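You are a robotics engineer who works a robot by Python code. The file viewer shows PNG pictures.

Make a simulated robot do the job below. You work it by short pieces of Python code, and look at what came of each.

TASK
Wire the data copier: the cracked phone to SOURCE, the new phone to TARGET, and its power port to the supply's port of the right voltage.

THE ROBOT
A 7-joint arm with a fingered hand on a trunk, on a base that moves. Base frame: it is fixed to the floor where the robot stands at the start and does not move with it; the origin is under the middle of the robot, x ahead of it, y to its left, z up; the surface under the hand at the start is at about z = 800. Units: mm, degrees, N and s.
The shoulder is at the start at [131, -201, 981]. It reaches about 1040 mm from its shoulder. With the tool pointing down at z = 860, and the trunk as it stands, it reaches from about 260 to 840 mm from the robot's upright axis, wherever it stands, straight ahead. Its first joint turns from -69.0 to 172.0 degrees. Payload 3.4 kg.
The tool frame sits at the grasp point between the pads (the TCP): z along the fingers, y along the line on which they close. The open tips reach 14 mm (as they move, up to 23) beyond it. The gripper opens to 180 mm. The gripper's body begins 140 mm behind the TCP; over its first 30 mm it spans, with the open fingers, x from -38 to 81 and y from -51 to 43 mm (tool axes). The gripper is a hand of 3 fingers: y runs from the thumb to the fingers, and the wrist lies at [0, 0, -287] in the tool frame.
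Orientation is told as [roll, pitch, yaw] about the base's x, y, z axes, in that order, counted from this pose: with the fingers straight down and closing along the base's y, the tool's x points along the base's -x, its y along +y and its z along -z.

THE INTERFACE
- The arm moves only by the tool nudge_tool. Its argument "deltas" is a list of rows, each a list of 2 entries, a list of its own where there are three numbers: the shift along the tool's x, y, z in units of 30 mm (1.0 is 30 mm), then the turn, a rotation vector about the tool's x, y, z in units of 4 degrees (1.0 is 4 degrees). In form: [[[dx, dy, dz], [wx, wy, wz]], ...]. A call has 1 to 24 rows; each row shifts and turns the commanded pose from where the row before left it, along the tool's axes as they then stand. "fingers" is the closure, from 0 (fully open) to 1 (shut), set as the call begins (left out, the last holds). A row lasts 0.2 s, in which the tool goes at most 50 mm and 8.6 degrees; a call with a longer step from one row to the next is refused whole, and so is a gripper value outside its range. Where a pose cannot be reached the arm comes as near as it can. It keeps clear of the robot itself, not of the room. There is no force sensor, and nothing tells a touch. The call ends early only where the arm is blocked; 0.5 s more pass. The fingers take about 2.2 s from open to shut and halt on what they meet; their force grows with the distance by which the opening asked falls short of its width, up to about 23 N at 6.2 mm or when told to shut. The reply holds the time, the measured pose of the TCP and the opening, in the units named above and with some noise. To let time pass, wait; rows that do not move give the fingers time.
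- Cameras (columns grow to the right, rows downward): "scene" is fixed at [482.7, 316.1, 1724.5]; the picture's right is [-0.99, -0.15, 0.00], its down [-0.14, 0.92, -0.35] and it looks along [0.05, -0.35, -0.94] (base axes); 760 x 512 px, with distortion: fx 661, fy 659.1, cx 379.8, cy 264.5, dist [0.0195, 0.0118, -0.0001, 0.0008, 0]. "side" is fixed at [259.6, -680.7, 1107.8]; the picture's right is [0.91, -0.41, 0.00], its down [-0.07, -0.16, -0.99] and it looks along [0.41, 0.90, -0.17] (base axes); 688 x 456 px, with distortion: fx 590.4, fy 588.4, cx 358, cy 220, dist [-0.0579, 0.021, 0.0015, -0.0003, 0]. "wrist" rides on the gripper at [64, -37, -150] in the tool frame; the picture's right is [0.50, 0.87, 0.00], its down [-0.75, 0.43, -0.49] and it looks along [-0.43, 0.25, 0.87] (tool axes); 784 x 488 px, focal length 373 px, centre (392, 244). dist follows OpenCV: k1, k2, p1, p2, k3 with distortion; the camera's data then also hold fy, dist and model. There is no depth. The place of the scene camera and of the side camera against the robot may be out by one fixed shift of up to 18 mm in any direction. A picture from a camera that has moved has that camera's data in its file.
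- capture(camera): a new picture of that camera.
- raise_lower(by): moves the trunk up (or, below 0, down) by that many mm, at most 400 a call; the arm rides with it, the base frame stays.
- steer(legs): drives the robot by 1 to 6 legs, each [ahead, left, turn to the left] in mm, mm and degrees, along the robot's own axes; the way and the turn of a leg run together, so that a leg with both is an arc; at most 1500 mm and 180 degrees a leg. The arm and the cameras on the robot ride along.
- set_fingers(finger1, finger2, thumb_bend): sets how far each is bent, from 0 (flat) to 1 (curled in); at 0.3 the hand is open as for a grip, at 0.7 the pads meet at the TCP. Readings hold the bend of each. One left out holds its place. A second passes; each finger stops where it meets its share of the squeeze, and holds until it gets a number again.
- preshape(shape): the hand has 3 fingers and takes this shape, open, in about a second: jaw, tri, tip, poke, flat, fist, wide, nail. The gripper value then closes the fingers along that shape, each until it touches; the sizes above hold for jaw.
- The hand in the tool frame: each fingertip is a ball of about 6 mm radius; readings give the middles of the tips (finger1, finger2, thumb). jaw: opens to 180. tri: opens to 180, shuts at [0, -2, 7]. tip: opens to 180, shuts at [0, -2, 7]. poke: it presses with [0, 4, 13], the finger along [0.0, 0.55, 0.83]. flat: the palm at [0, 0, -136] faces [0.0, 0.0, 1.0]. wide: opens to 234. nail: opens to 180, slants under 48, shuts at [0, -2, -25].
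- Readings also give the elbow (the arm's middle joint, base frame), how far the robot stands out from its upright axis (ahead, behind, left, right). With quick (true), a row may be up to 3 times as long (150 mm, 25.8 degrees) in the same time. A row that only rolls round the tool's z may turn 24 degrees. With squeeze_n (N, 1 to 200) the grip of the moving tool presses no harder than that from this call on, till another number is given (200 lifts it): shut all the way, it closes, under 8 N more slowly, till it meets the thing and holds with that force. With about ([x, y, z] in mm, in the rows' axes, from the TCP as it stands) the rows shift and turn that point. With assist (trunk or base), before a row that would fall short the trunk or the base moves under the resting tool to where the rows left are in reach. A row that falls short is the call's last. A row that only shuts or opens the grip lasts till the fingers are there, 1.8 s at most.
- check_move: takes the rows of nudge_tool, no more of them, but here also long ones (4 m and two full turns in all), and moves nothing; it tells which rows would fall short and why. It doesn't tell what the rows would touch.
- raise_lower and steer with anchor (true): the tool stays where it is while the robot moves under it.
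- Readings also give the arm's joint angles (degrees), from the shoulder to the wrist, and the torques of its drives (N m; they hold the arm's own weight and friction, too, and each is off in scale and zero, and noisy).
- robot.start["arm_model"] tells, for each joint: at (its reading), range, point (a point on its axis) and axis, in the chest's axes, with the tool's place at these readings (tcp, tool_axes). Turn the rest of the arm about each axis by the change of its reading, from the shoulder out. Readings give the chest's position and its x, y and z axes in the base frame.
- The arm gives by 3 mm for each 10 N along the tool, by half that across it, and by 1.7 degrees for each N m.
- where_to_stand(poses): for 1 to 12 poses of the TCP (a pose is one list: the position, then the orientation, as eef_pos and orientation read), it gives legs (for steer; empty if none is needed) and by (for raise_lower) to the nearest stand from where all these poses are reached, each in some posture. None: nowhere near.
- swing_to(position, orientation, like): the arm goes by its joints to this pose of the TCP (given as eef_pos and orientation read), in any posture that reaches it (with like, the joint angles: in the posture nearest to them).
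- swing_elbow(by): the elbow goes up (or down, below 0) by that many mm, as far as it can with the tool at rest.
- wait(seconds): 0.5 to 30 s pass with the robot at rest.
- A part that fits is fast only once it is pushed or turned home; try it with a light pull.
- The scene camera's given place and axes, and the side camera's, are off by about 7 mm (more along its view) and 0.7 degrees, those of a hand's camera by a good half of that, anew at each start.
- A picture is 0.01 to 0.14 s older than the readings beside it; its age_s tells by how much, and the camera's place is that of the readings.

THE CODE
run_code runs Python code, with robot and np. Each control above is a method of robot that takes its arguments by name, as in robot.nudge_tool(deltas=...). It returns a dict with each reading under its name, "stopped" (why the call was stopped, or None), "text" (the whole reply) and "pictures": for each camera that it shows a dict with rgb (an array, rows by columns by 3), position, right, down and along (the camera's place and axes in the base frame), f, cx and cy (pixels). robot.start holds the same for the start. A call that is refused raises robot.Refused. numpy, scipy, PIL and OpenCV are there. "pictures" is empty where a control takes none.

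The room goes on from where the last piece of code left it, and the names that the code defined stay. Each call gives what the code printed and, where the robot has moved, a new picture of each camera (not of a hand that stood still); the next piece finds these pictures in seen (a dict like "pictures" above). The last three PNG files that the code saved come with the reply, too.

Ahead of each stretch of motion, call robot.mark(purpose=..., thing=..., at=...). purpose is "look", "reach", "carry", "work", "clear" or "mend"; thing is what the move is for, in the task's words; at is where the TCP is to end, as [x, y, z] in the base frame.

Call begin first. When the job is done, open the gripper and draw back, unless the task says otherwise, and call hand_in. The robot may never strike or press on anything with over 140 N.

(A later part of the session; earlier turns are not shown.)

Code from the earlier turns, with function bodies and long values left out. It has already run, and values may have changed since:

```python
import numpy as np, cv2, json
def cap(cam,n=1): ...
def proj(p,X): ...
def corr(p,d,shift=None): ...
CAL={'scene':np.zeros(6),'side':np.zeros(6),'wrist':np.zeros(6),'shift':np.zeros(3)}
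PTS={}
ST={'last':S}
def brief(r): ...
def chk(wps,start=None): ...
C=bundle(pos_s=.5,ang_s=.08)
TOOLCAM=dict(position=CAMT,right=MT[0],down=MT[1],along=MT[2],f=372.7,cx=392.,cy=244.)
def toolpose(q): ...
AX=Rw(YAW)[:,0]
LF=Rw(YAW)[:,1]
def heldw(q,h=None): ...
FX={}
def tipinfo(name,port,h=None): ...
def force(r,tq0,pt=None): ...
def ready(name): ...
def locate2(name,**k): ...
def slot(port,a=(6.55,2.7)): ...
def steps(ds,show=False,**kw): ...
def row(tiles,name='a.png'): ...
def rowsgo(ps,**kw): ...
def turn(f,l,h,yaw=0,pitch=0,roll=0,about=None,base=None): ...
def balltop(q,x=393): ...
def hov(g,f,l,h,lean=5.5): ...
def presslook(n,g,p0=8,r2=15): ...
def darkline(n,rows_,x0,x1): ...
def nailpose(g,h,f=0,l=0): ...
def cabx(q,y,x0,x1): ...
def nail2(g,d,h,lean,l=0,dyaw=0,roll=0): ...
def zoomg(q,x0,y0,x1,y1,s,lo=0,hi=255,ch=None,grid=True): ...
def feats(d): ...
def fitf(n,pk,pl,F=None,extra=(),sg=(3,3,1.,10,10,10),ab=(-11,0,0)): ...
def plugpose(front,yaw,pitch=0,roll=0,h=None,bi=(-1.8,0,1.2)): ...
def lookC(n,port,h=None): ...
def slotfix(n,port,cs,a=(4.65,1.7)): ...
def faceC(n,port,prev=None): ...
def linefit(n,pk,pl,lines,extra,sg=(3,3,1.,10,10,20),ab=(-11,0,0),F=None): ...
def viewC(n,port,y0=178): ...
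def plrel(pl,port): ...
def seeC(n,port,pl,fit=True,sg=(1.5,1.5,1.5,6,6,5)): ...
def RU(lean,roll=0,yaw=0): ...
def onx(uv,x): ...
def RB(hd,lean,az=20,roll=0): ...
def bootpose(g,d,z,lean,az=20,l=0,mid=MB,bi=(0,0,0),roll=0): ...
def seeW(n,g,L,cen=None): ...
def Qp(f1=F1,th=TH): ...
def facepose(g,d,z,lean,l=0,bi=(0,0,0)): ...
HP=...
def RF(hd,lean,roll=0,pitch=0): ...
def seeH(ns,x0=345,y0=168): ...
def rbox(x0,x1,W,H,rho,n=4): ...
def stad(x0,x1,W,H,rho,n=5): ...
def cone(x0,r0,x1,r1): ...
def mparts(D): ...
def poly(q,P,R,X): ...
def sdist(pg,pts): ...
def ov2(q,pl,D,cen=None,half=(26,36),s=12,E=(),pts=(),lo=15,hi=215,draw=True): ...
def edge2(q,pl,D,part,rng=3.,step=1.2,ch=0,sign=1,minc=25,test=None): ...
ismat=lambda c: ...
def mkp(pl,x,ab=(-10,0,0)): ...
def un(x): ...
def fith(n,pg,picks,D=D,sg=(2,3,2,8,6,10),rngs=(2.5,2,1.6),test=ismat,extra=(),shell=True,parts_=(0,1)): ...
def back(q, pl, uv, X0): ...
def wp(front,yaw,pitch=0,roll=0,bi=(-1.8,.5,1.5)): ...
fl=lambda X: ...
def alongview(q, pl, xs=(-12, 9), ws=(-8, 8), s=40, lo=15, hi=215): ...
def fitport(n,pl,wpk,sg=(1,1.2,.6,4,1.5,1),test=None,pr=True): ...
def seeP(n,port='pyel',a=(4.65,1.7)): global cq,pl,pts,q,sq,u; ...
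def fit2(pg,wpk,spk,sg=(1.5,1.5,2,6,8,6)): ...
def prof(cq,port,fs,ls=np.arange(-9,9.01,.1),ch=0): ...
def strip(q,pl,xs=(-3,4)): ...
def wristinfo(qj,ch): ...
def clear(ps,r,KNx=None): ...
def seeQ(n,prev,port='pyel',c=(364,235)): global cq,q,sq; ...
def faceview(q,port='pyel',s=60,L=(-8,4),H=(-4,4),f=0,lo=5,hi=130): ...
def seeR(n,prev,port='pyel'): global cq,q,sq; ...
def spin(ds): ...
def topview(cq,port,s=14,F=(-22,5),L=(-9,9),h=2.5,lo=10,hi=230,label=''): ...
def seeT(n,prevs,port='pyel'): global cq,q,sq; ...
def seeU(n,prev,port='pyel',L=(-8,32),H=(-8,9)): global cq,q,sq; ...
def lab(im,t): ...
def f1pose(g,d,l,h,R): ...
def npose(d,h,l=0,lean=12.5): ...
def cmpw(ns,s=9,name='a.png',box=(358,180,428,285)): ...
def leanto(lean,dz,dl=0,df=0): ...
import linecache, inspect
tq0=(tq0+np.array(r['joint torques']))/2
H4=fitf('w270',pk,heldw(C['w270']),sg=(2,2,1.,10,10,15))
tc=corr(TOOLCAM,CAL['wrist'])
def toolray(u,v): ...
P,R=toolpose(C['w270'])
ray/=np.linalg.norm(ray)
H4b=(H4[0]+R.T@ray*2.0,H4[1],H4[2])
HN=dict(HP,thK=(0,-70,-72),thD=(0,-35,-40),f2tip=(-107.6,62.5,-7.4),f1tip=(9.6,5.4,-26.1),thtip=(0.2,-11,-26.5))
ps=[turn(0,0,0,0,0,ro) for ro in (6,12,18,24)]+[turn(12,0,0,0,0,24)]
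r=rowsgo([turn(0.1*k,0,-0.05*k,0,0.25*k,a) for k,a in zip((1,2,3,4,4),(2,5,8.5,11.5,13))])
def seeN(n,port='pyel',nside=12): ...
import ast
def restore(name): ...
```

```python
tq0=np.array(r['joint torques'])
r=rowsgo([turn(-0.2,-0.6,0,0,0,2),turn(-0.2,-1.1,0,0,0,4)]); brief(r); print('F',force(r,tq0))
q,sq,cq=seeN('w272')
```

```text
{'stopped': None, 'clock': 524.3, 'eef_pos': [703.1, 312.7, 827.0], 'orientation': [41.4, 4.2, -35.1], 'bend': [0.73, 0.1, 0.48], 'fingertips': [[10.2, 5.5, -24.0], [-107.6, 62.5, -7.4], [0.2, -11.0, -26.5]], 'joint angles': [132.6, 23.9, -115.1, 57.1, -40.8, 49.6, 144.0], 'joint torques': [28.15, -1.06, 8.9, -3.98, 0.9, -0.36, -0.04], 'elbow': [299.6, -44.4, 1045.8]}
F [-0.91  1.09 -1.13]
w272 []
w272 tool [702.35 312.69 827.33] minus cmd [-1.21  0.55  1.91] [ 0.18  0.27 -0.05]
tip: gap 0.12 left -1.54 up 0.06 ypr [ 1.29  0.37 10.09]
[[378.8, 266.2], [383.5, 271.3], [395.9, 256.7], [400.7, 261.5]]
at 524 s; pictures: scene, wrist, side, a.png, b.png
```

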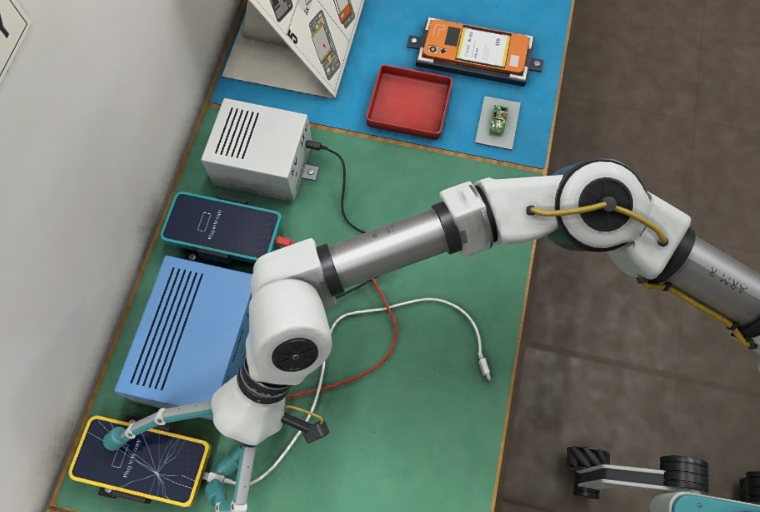

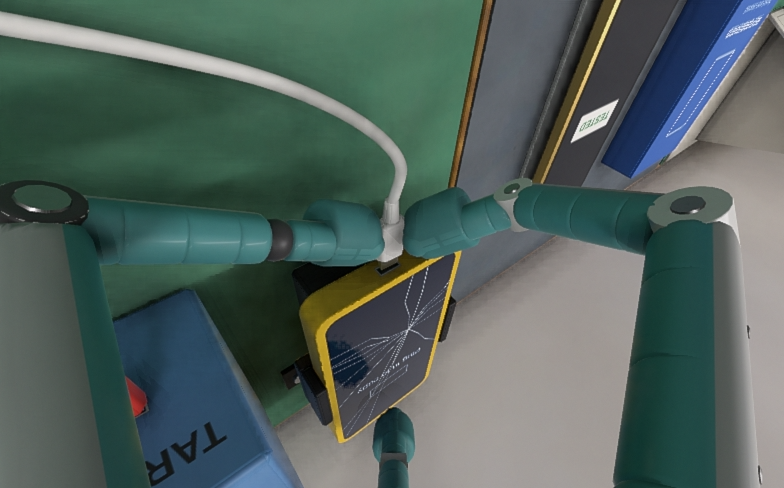

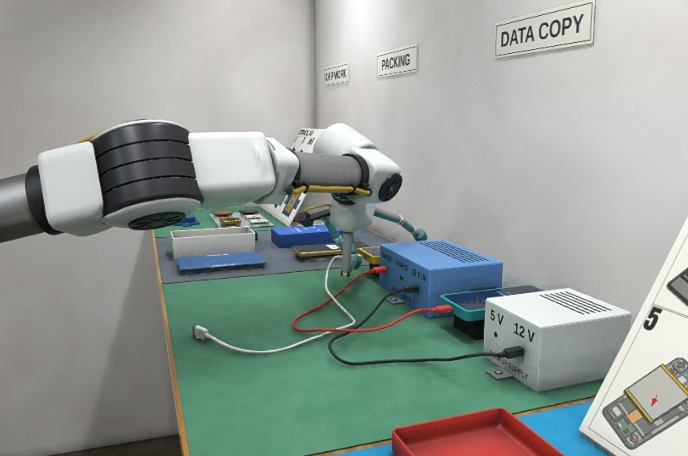

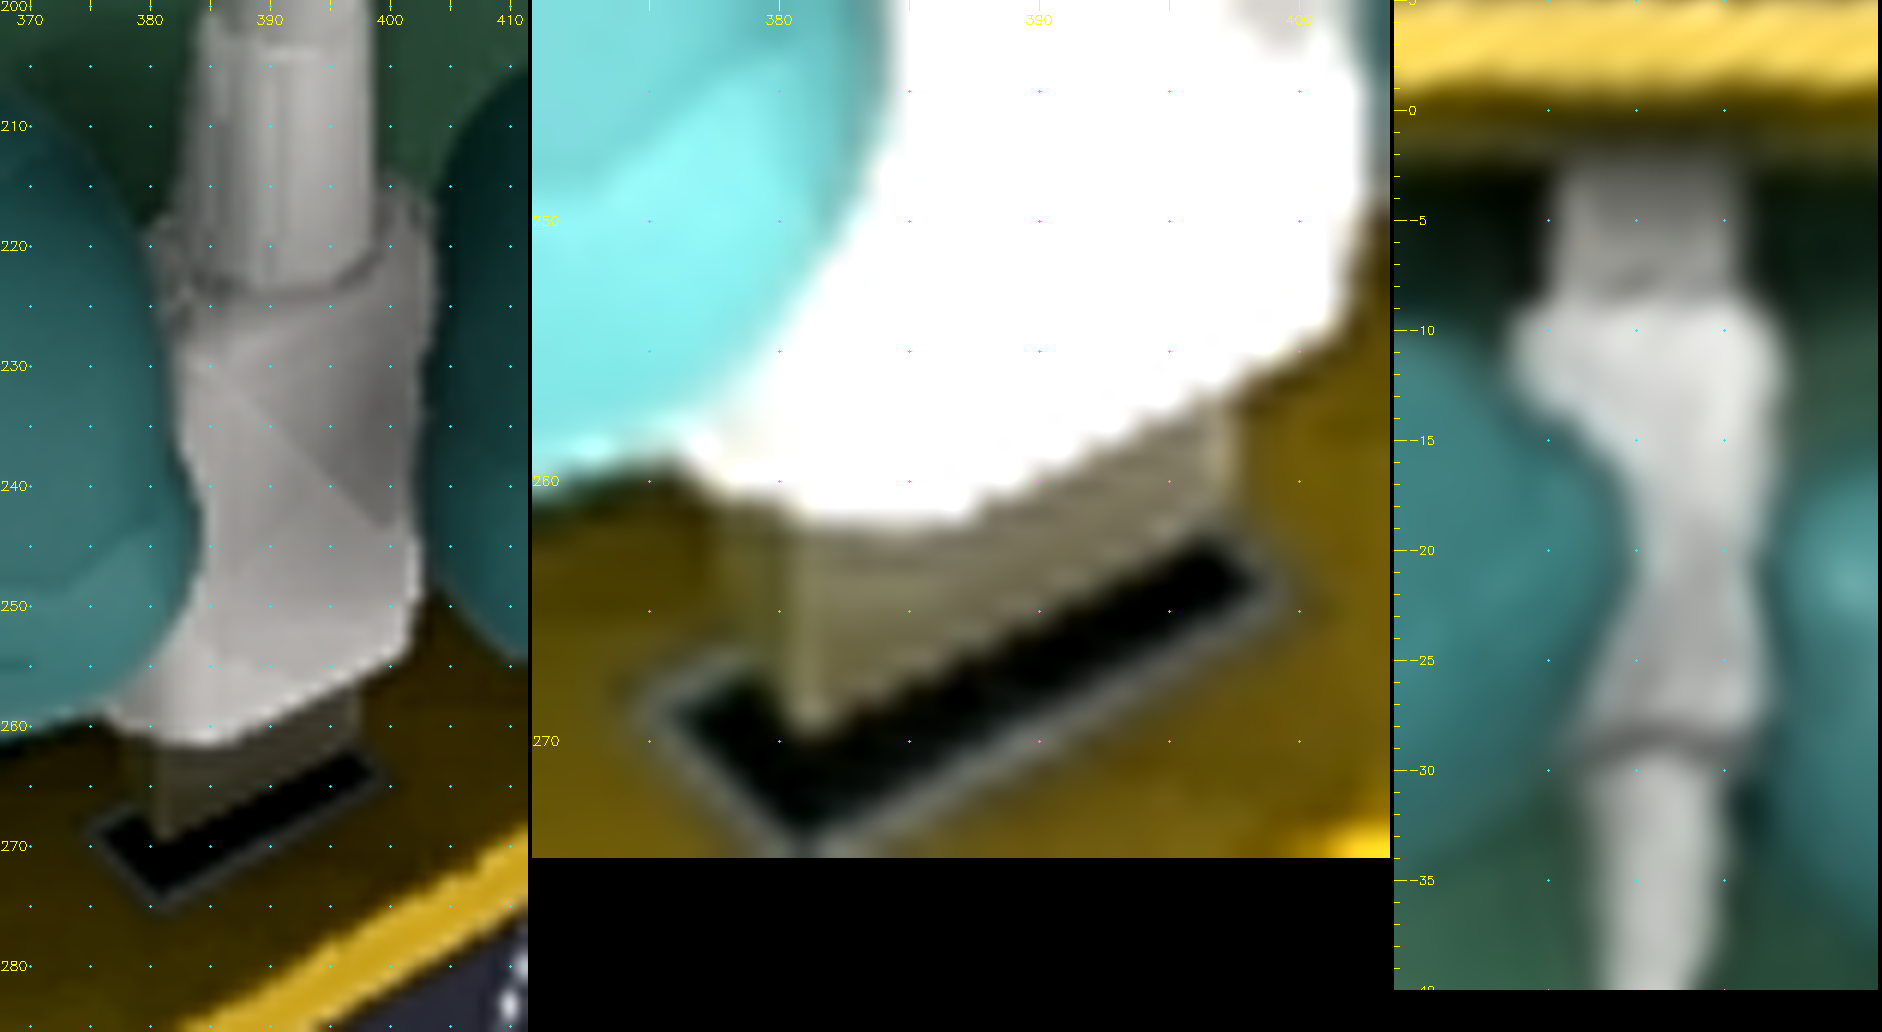

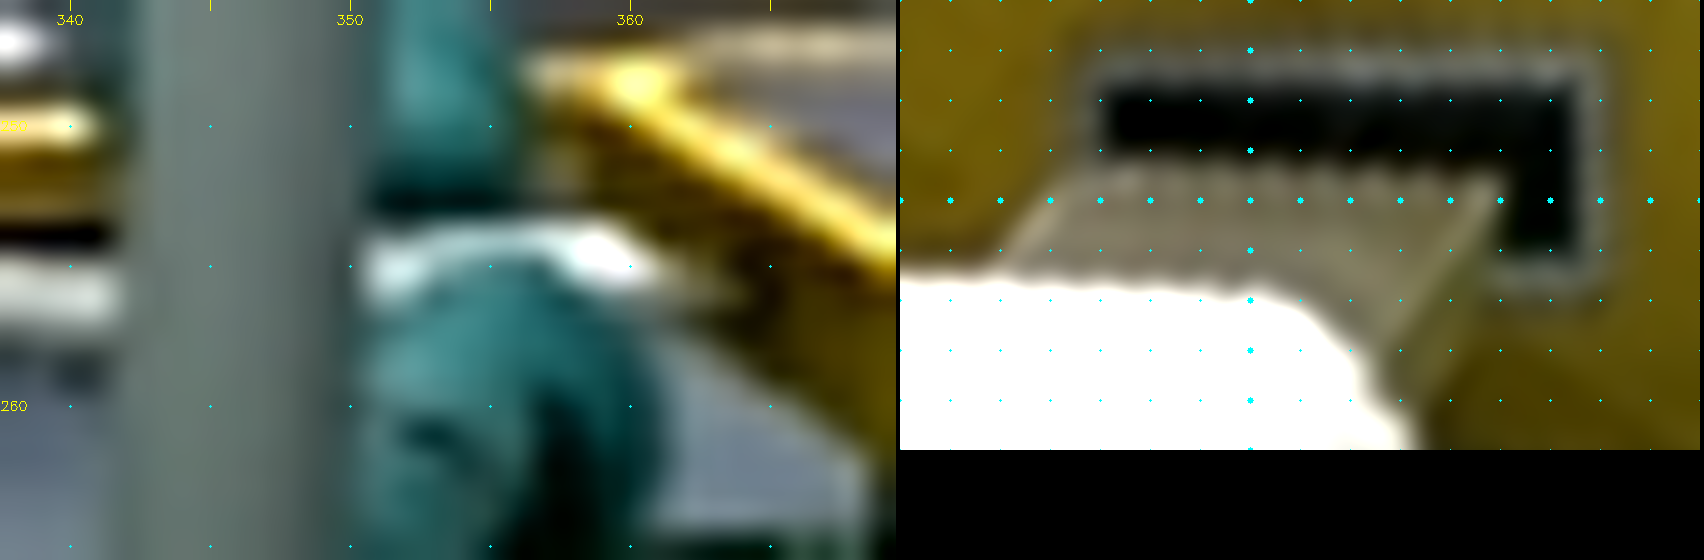

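```python
tq0=np.array(r['joint torques'])
r=steps([(0.6,-0.35,0.05),(1.6,-0.45,0.1),(2.6,-0.45,0.1)]); brief(r); print('F',force(r,tq0))
q,sq,cq=seeN('w273')
```

```text
{'stopped': None, 'clock': 525.1, 'eef_pos': [705.0, 311.4, 827.4], 'orientation': [41.6, 4.2, -35.1], 'bend': [0.73, 0.1, 0.48], 'fingertips': [[10.2, 5.5, -24.0], [-107.6, 62.5, -7.4], [0.2, -11.0, -26.5]], 'joint angles': [132.4, 23.8, -114.9, 56.5, -40.5, 49.8, 143.6], 'joint torques': [28.24, -0.79, 8.57, -5.66, 0.77, -0.85, -0.07], 'elbow': [299.0, -43.9, 1042.3]}
F [ 1.98 -0.61  0.38]
w273 []
w273 tool [704.54 311.36 827.46] minus cmd [-1.59 -0.19  1.94] [ 0.28  0.11 -0.07]
tip: gap -2.11 left -2.77 up 0.19 ypr [ 1.27  0.21 10.2 ]
[[381.0, 261.4], [385.8, 266.5], [398.2, 251.9], [403.1, 256.7]]
at 525 s; pictures: scene, wrist, side, a.png, b.png
```

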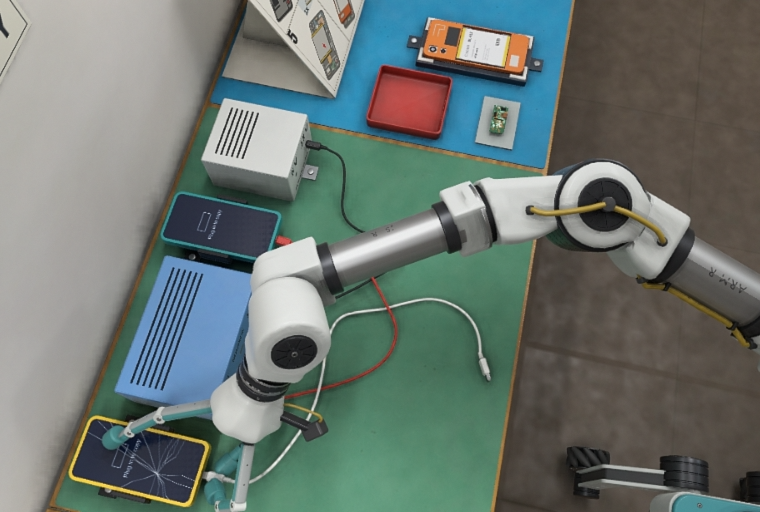

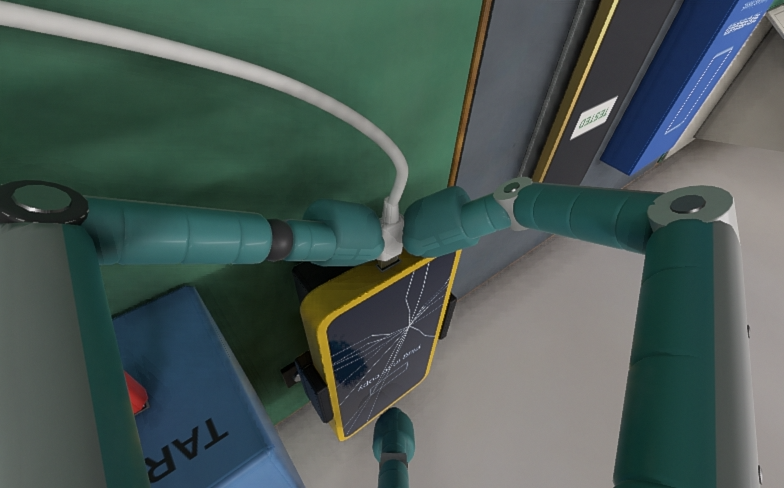

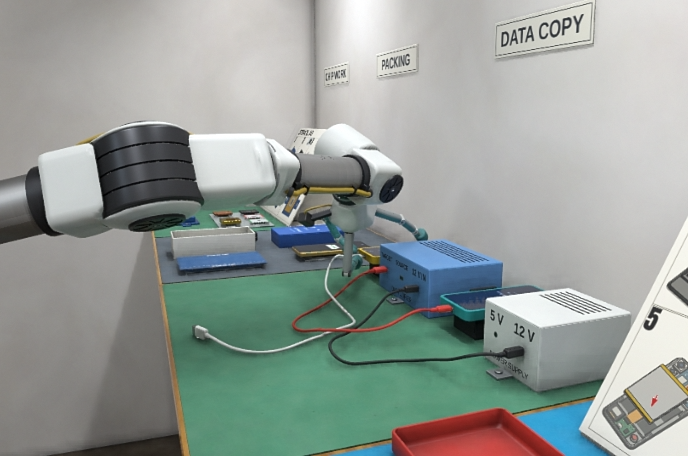

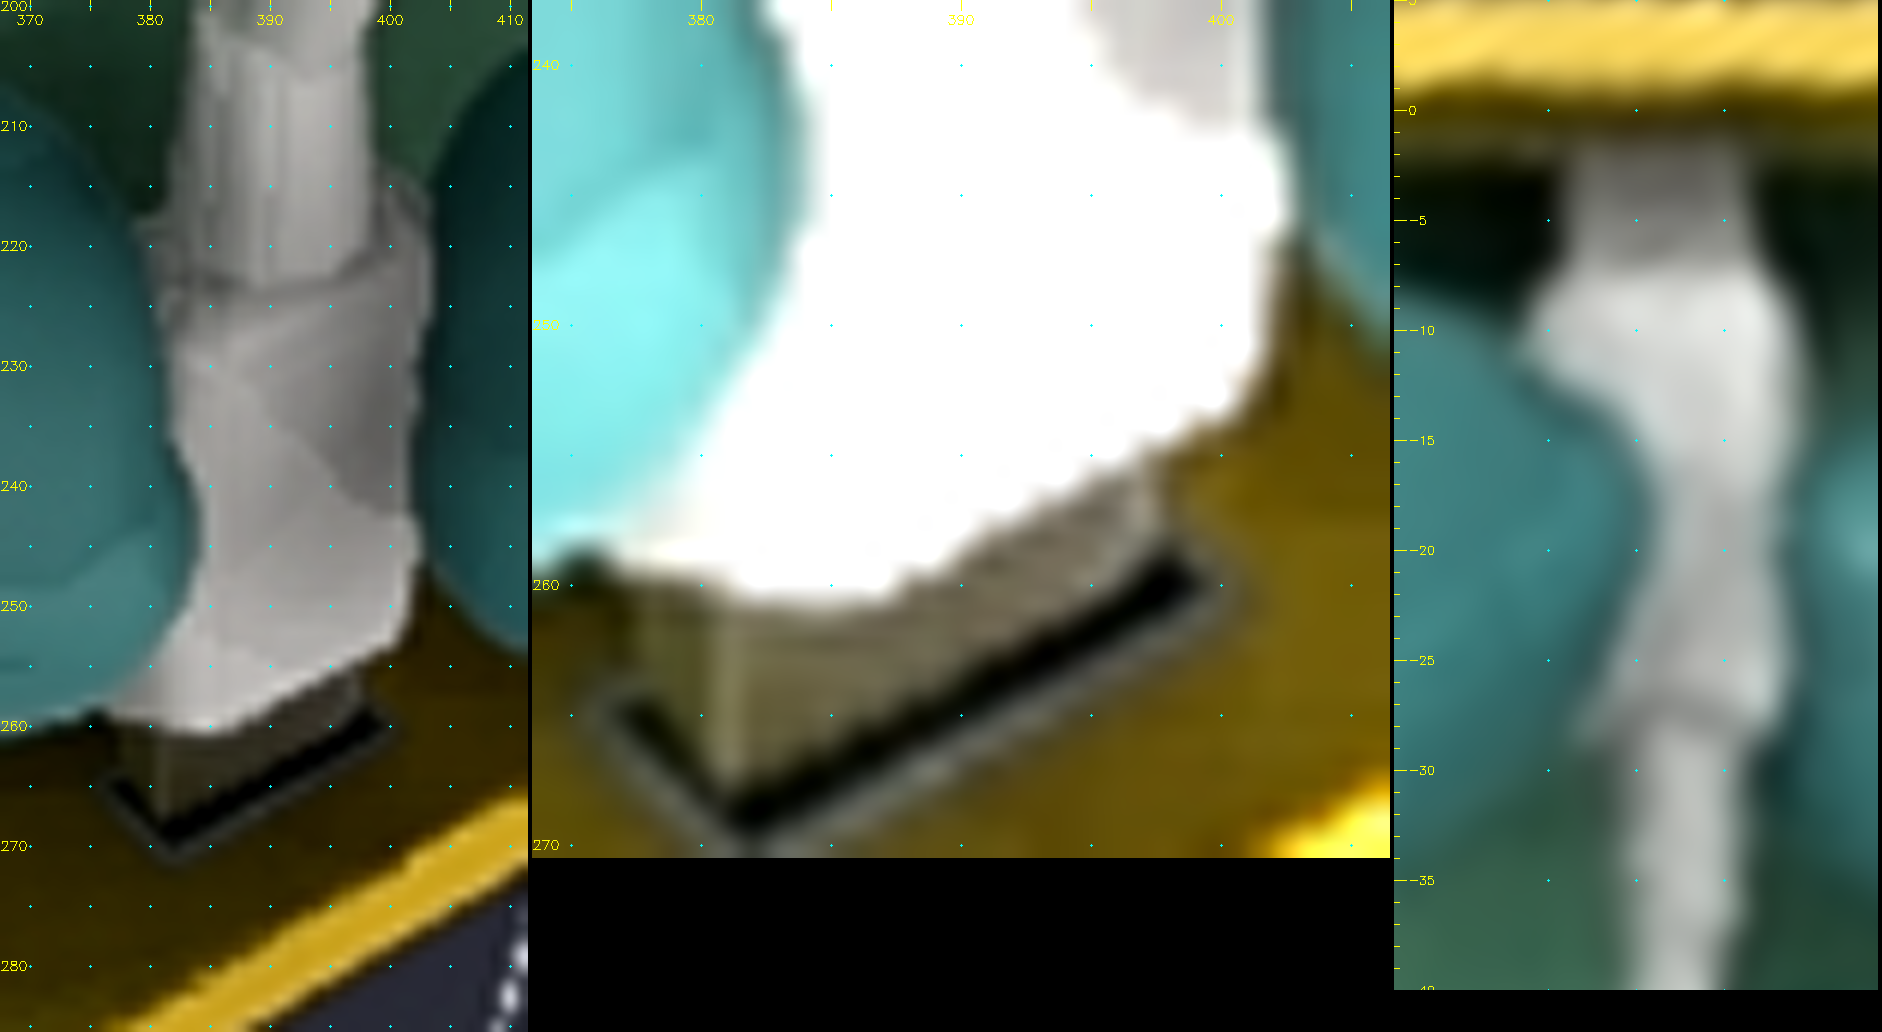

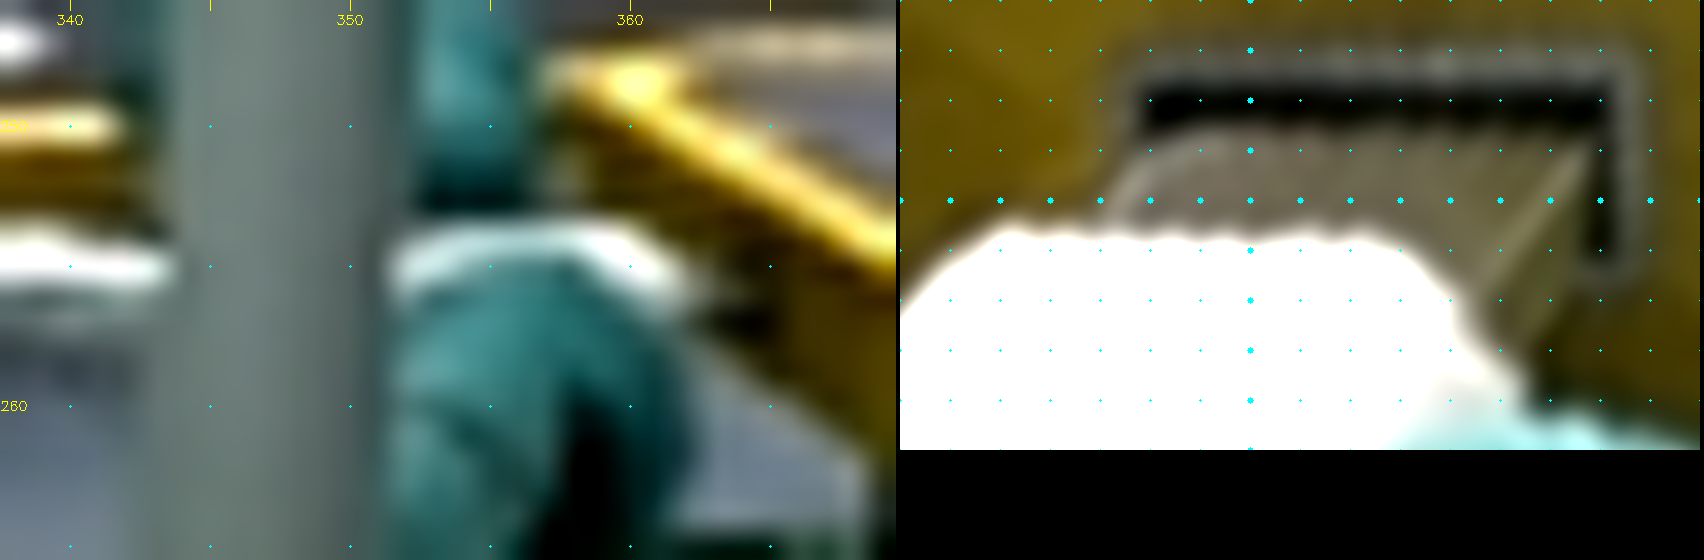

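```python
r=steps([(1.1,0.3,0),(2.3,0.55,0)]); brief(r); print('F',force(r,tq0))
q,sq,cq=seeN('w274')
```

```text
{'stopped': None, 'clock': 525.7, 'eef_pos': [707.2, 312.8, 828.0], 'orientation': [41.6, 4.2, -35.1], 'bend': [0.73, 0.1, 0.48], 'fingertips': [[10.3, 4.7, -24.0], [-107.6, 62.5, -7.4], [0.2, -11.0, -26.5]], 'joint angles': [132.1, 23.5, -114.8, 55.8, -40.4, 50.0, 143.3], 'joint torques': [28.1, -0.57, 8.2, -6.55, 0.53, -1.59, -0.11], 'elbow': [301.1, -43.3, 1040.4]}
F [ 5.18  0.3  -0.52]
w274 []
w274 tool [706.52 312.47 828.4 ] minus cmd [-1.93  0.51  2.87] [ 0.26  0.12 -0.04]
tip: gap -4.03 left -1.54 up 1.13 ypr [ 1.3   0.22 10.18]
[[377.5, 258.4], [382.3, 263.4], [394.9, 248.9], [399.8, 253.7]]
at 526 s; pictures: scene, wrist, side, a.png, b.png
```

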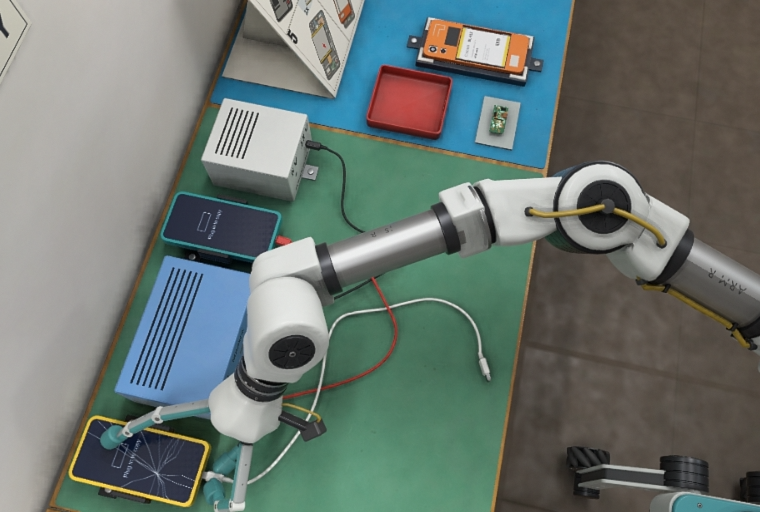

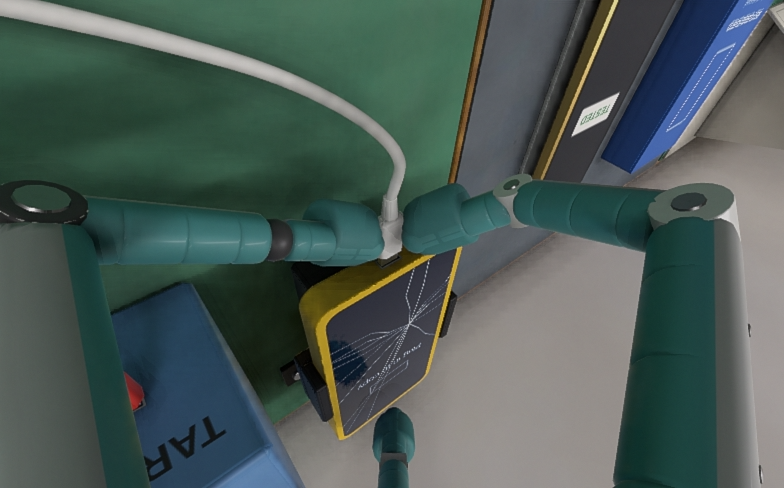

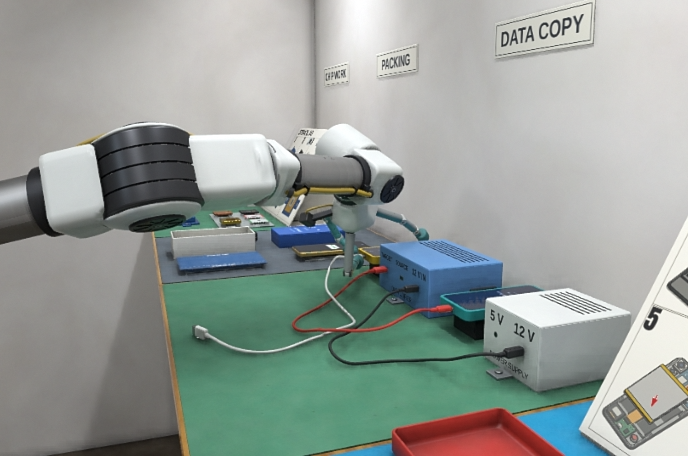

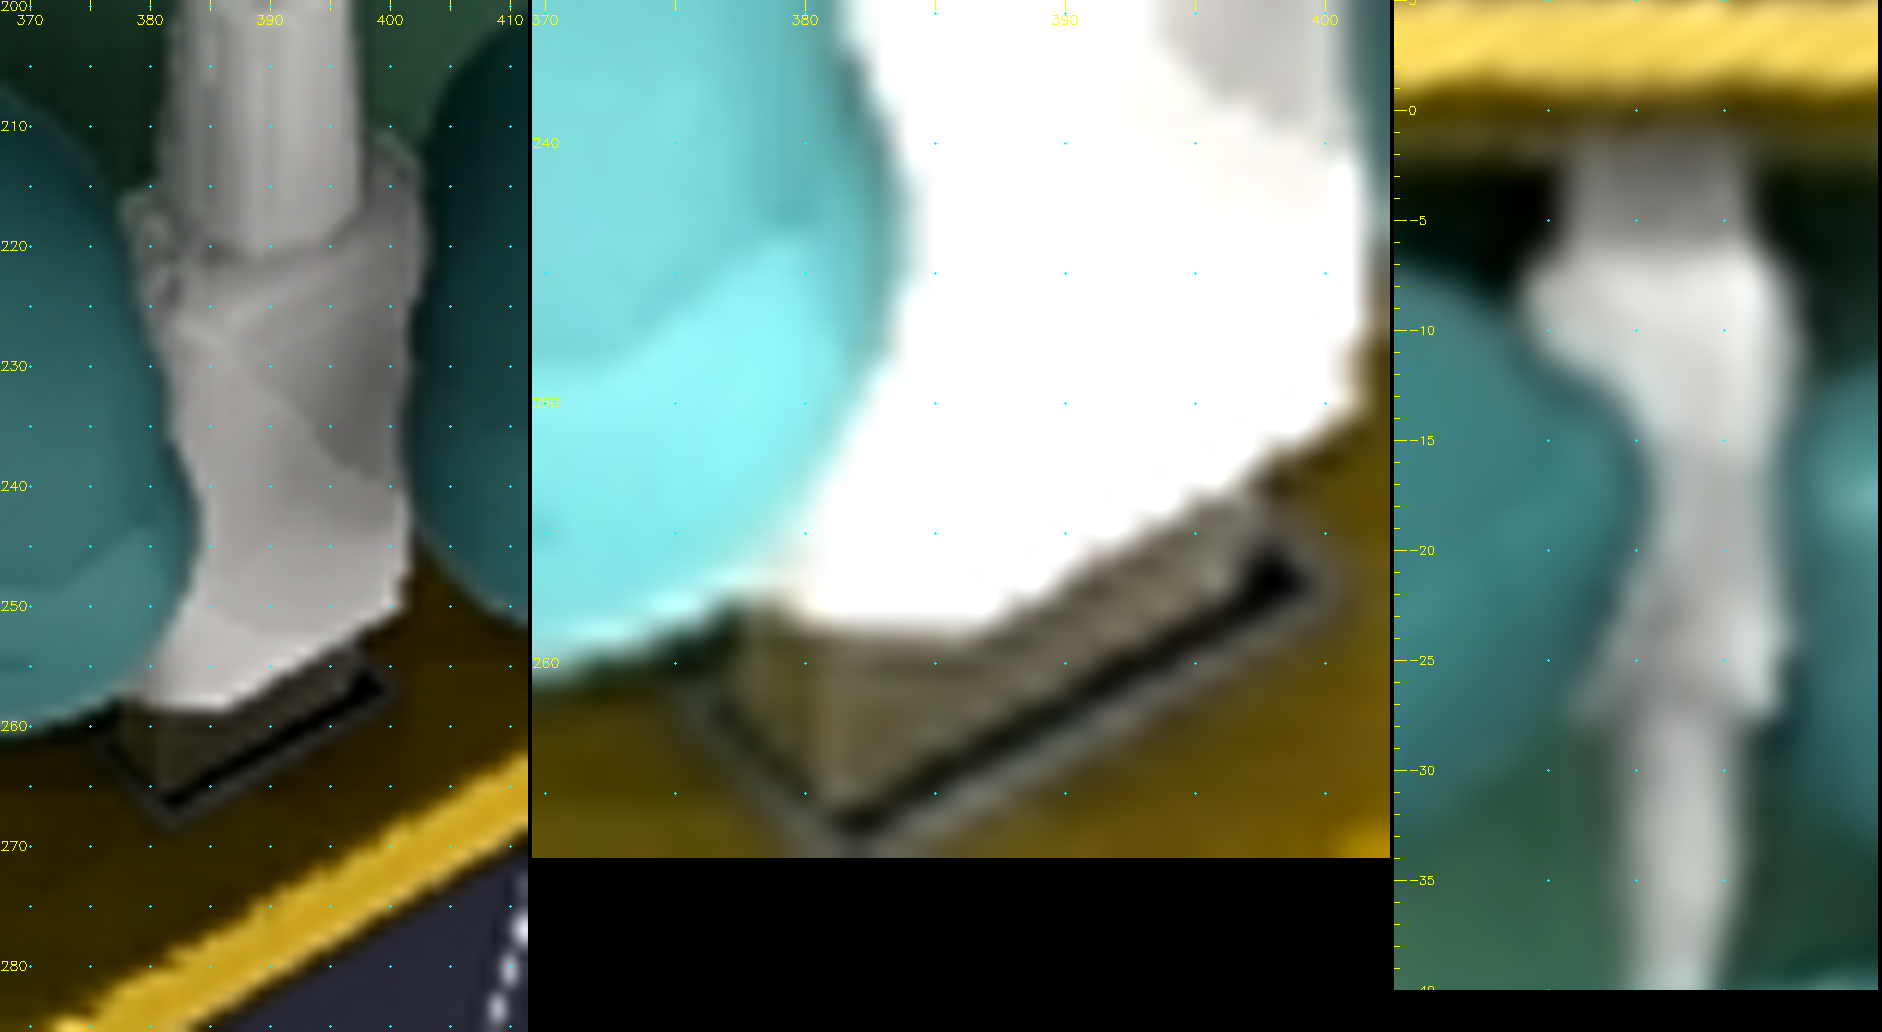

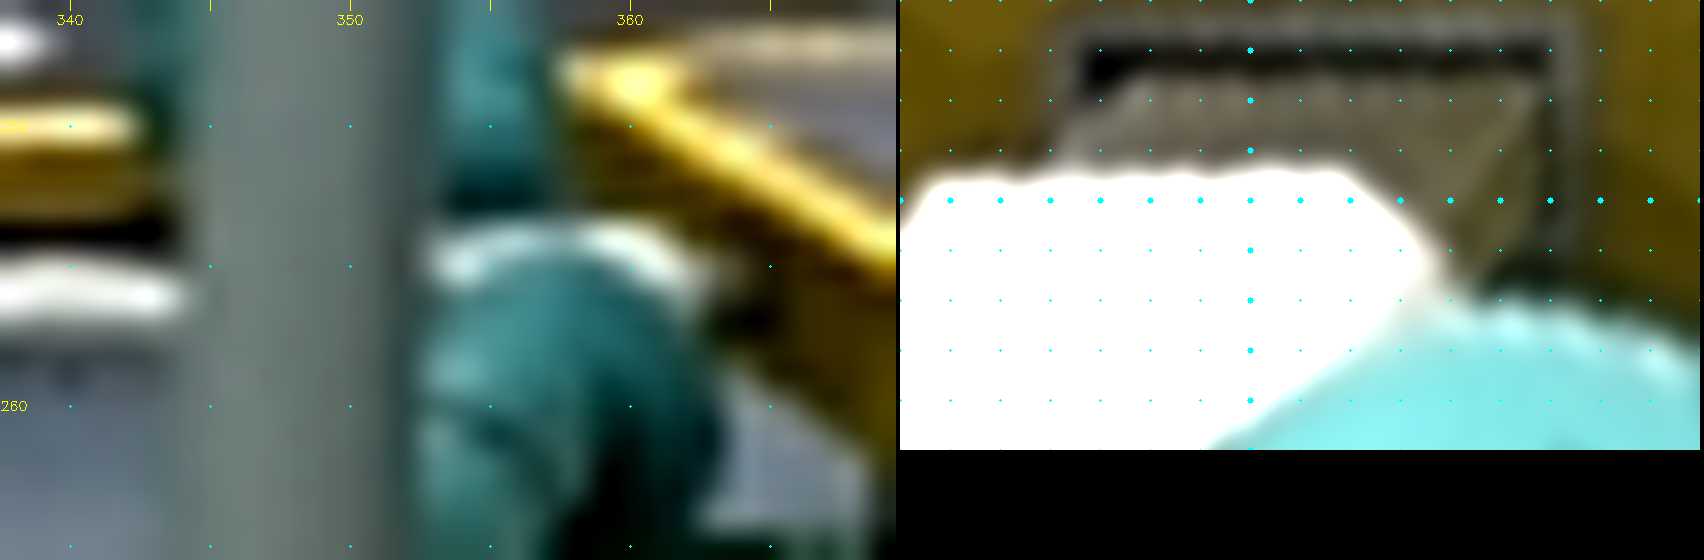

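```python
r=steps([(0.1,0,0),(0.3,0.1,0),(1.3,0.3,0),(2.6,0.45,0)],squeeze_n=18); brief(r); print('F',force(r,tq0))
q,sq,cq=seeN('w275')
```

```text
{'stopped': None, 'clock': 527.0, 'eef_pos': [708.5, 311.7, 826.4], 'orientation': [41.7, 4.3, -35.3], 'bend': [0.72, 0.01, 0.48], 'fingertips': [[11.8, 3.8, -23.8], [-119.0, 67.4, -14.3], [0.2, -11.0, -26.5]], 'joint angles': [131.8, 23.0, -114.7, 54.9, -40.2, 50.3, 142.9], 'joint torques': [28.87, -0.29, 8.44, -7.04, 0.63, -2.02, -0.09], 'elbow': [301.3, -39.7, 1038.6]}
F [6.37 0.64 0.2 ]
w275 []
w275 tool [708.37 312.11 826.98] minus cmd [-2.71 -0.14  1.46] [ 0.33  0.17 -0.19]
tip: gap -5.87 left -1.82 up -0.31 ypr [ 1.15  0.27 10.24]
[[380.1, 257.3], [385.0, 262.5], [397.7, 247.7], [402.6, 252.6]]
at 527 s; pictures: scene, wrist, side, a.png, b.png
```

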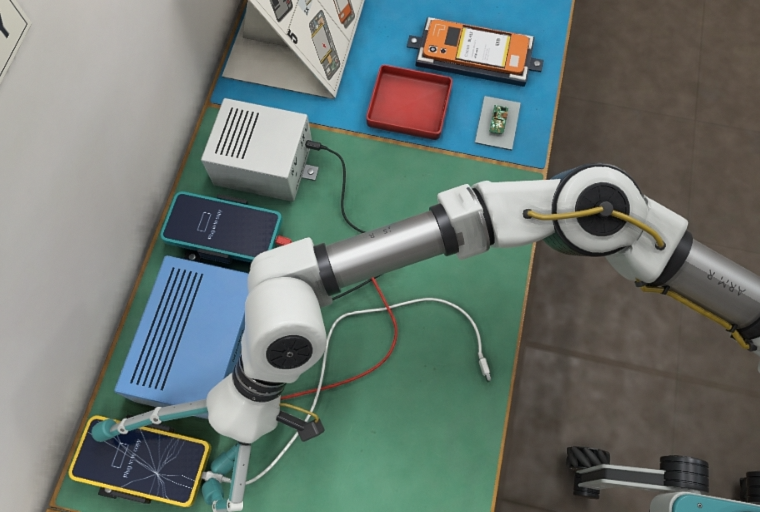

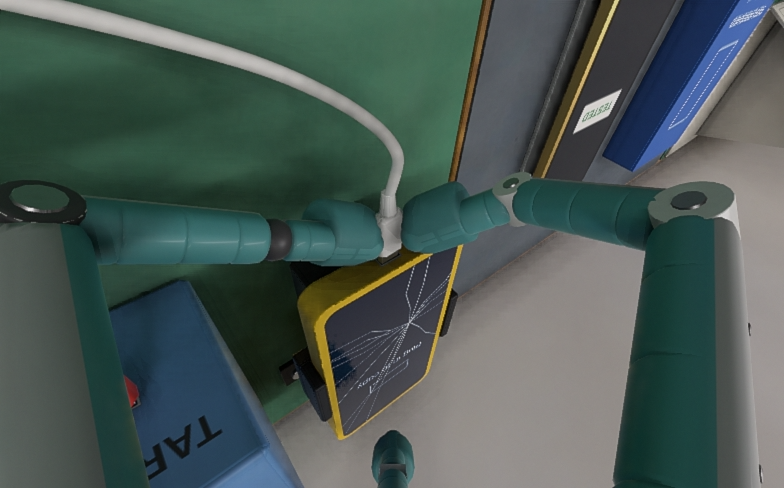

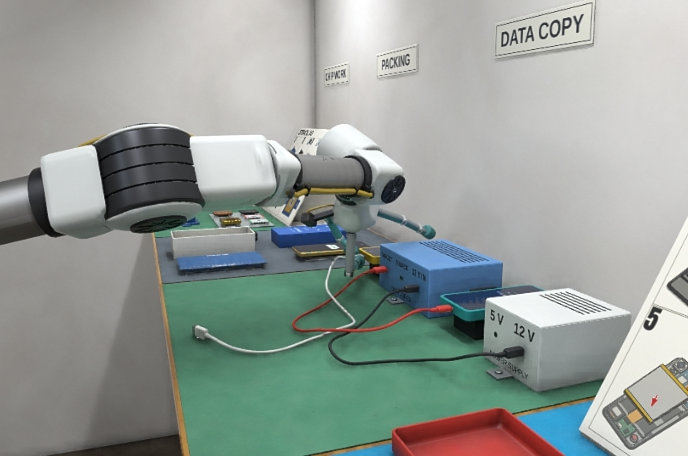

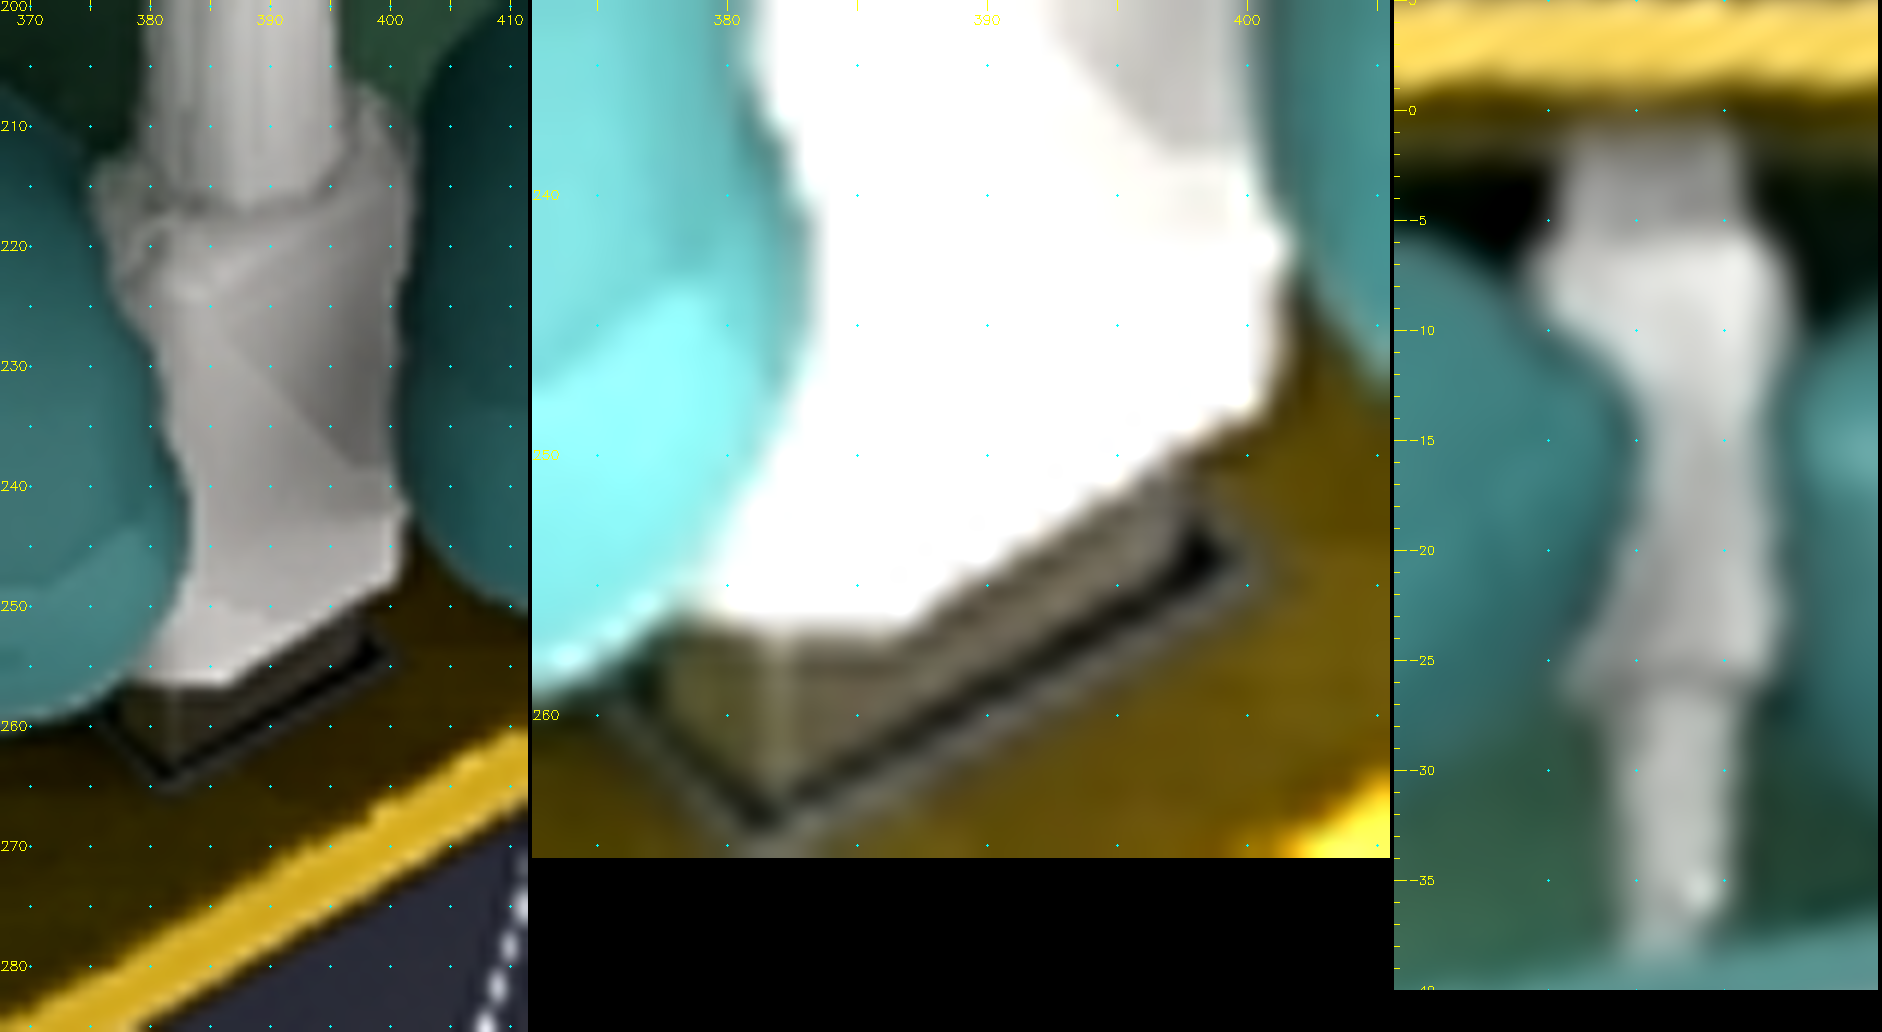

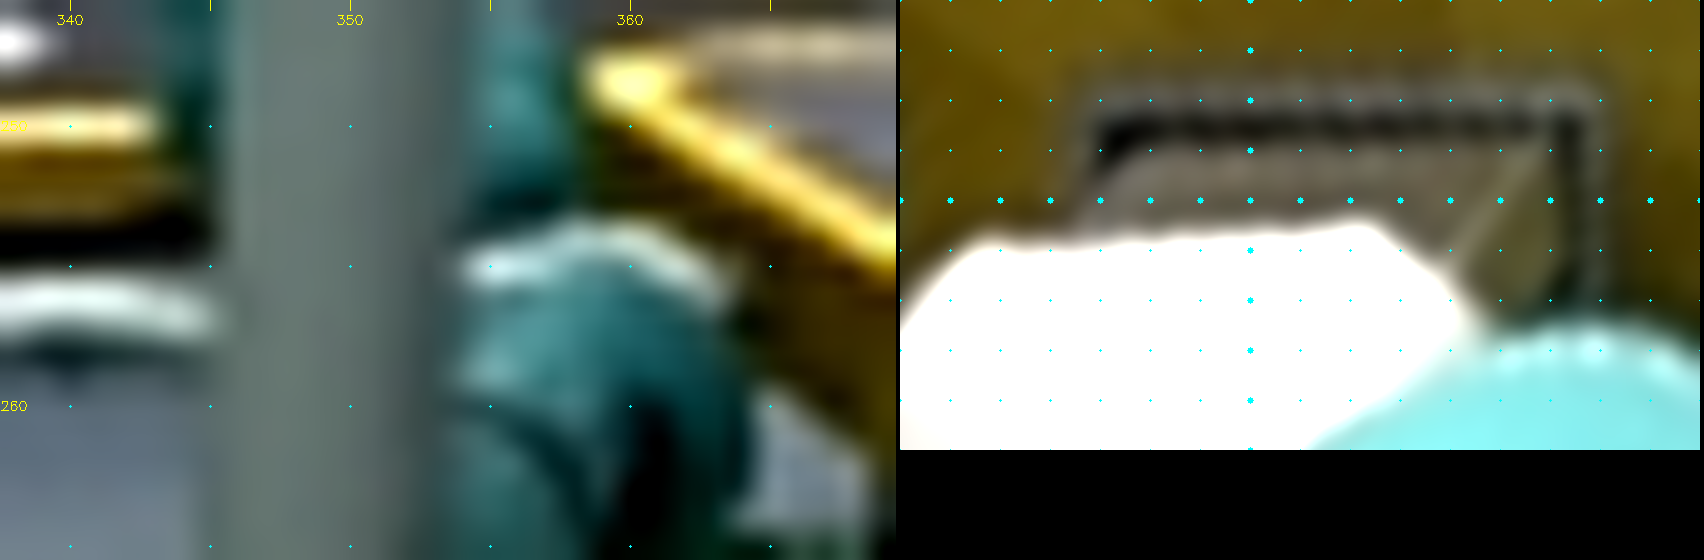

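```python
a=PTS['pyel']-AX*14-LF*0.9
r=rowsgo([turn(0.8,0.15,0.5,0,0,1,about=a),turn(1.9,0.3,0.9,0,0,2,about=a),turn(3.0,0.4,1.0,0,0,3,about=a)]); brief(r); print('F',force(r,tq0))
q,sq,cq=seeN('w276')
```

```text
{'stopped': None, 'clock': 528.0, 'eef_pos': [710.2, 312.7, 828.5], 'orientation': [43.9, 5.8, -35.0], 'bend': [0.72, 0.01, 0.48], 'fingertips': [[11.8, 3.8, -23.8], [-119.0, 67.4, -14.3], [0.2, -11.0, -26.5]], 'joint angles': [130.4, 24.1, -113.0, 55.1, -38.9, 49.3, 141.6], 'joint torques': [29.01, -0.06, 8.77, -6.8, 0.64, -2.19, -0.1], 'elbow': [301.9, -47.8, 1030.6]}
F [6.95 1.09 0.06]
w276 []
w276 tool [709.39 312.38 828.81] minus cmd [-4.75 -0.86  1.63] [ 0.13  0.32 -0.16]
tip: gap -6.91 left -2.12 up 0.86 ypr [ 1.18  0.34 13.04]
[[379.0, 253.9], [384.2, 258.8], [395.9, 243.8], [401.2, 248.4]]
at 528 s; pictures: scene, wrist, side, a.png, b.png
```

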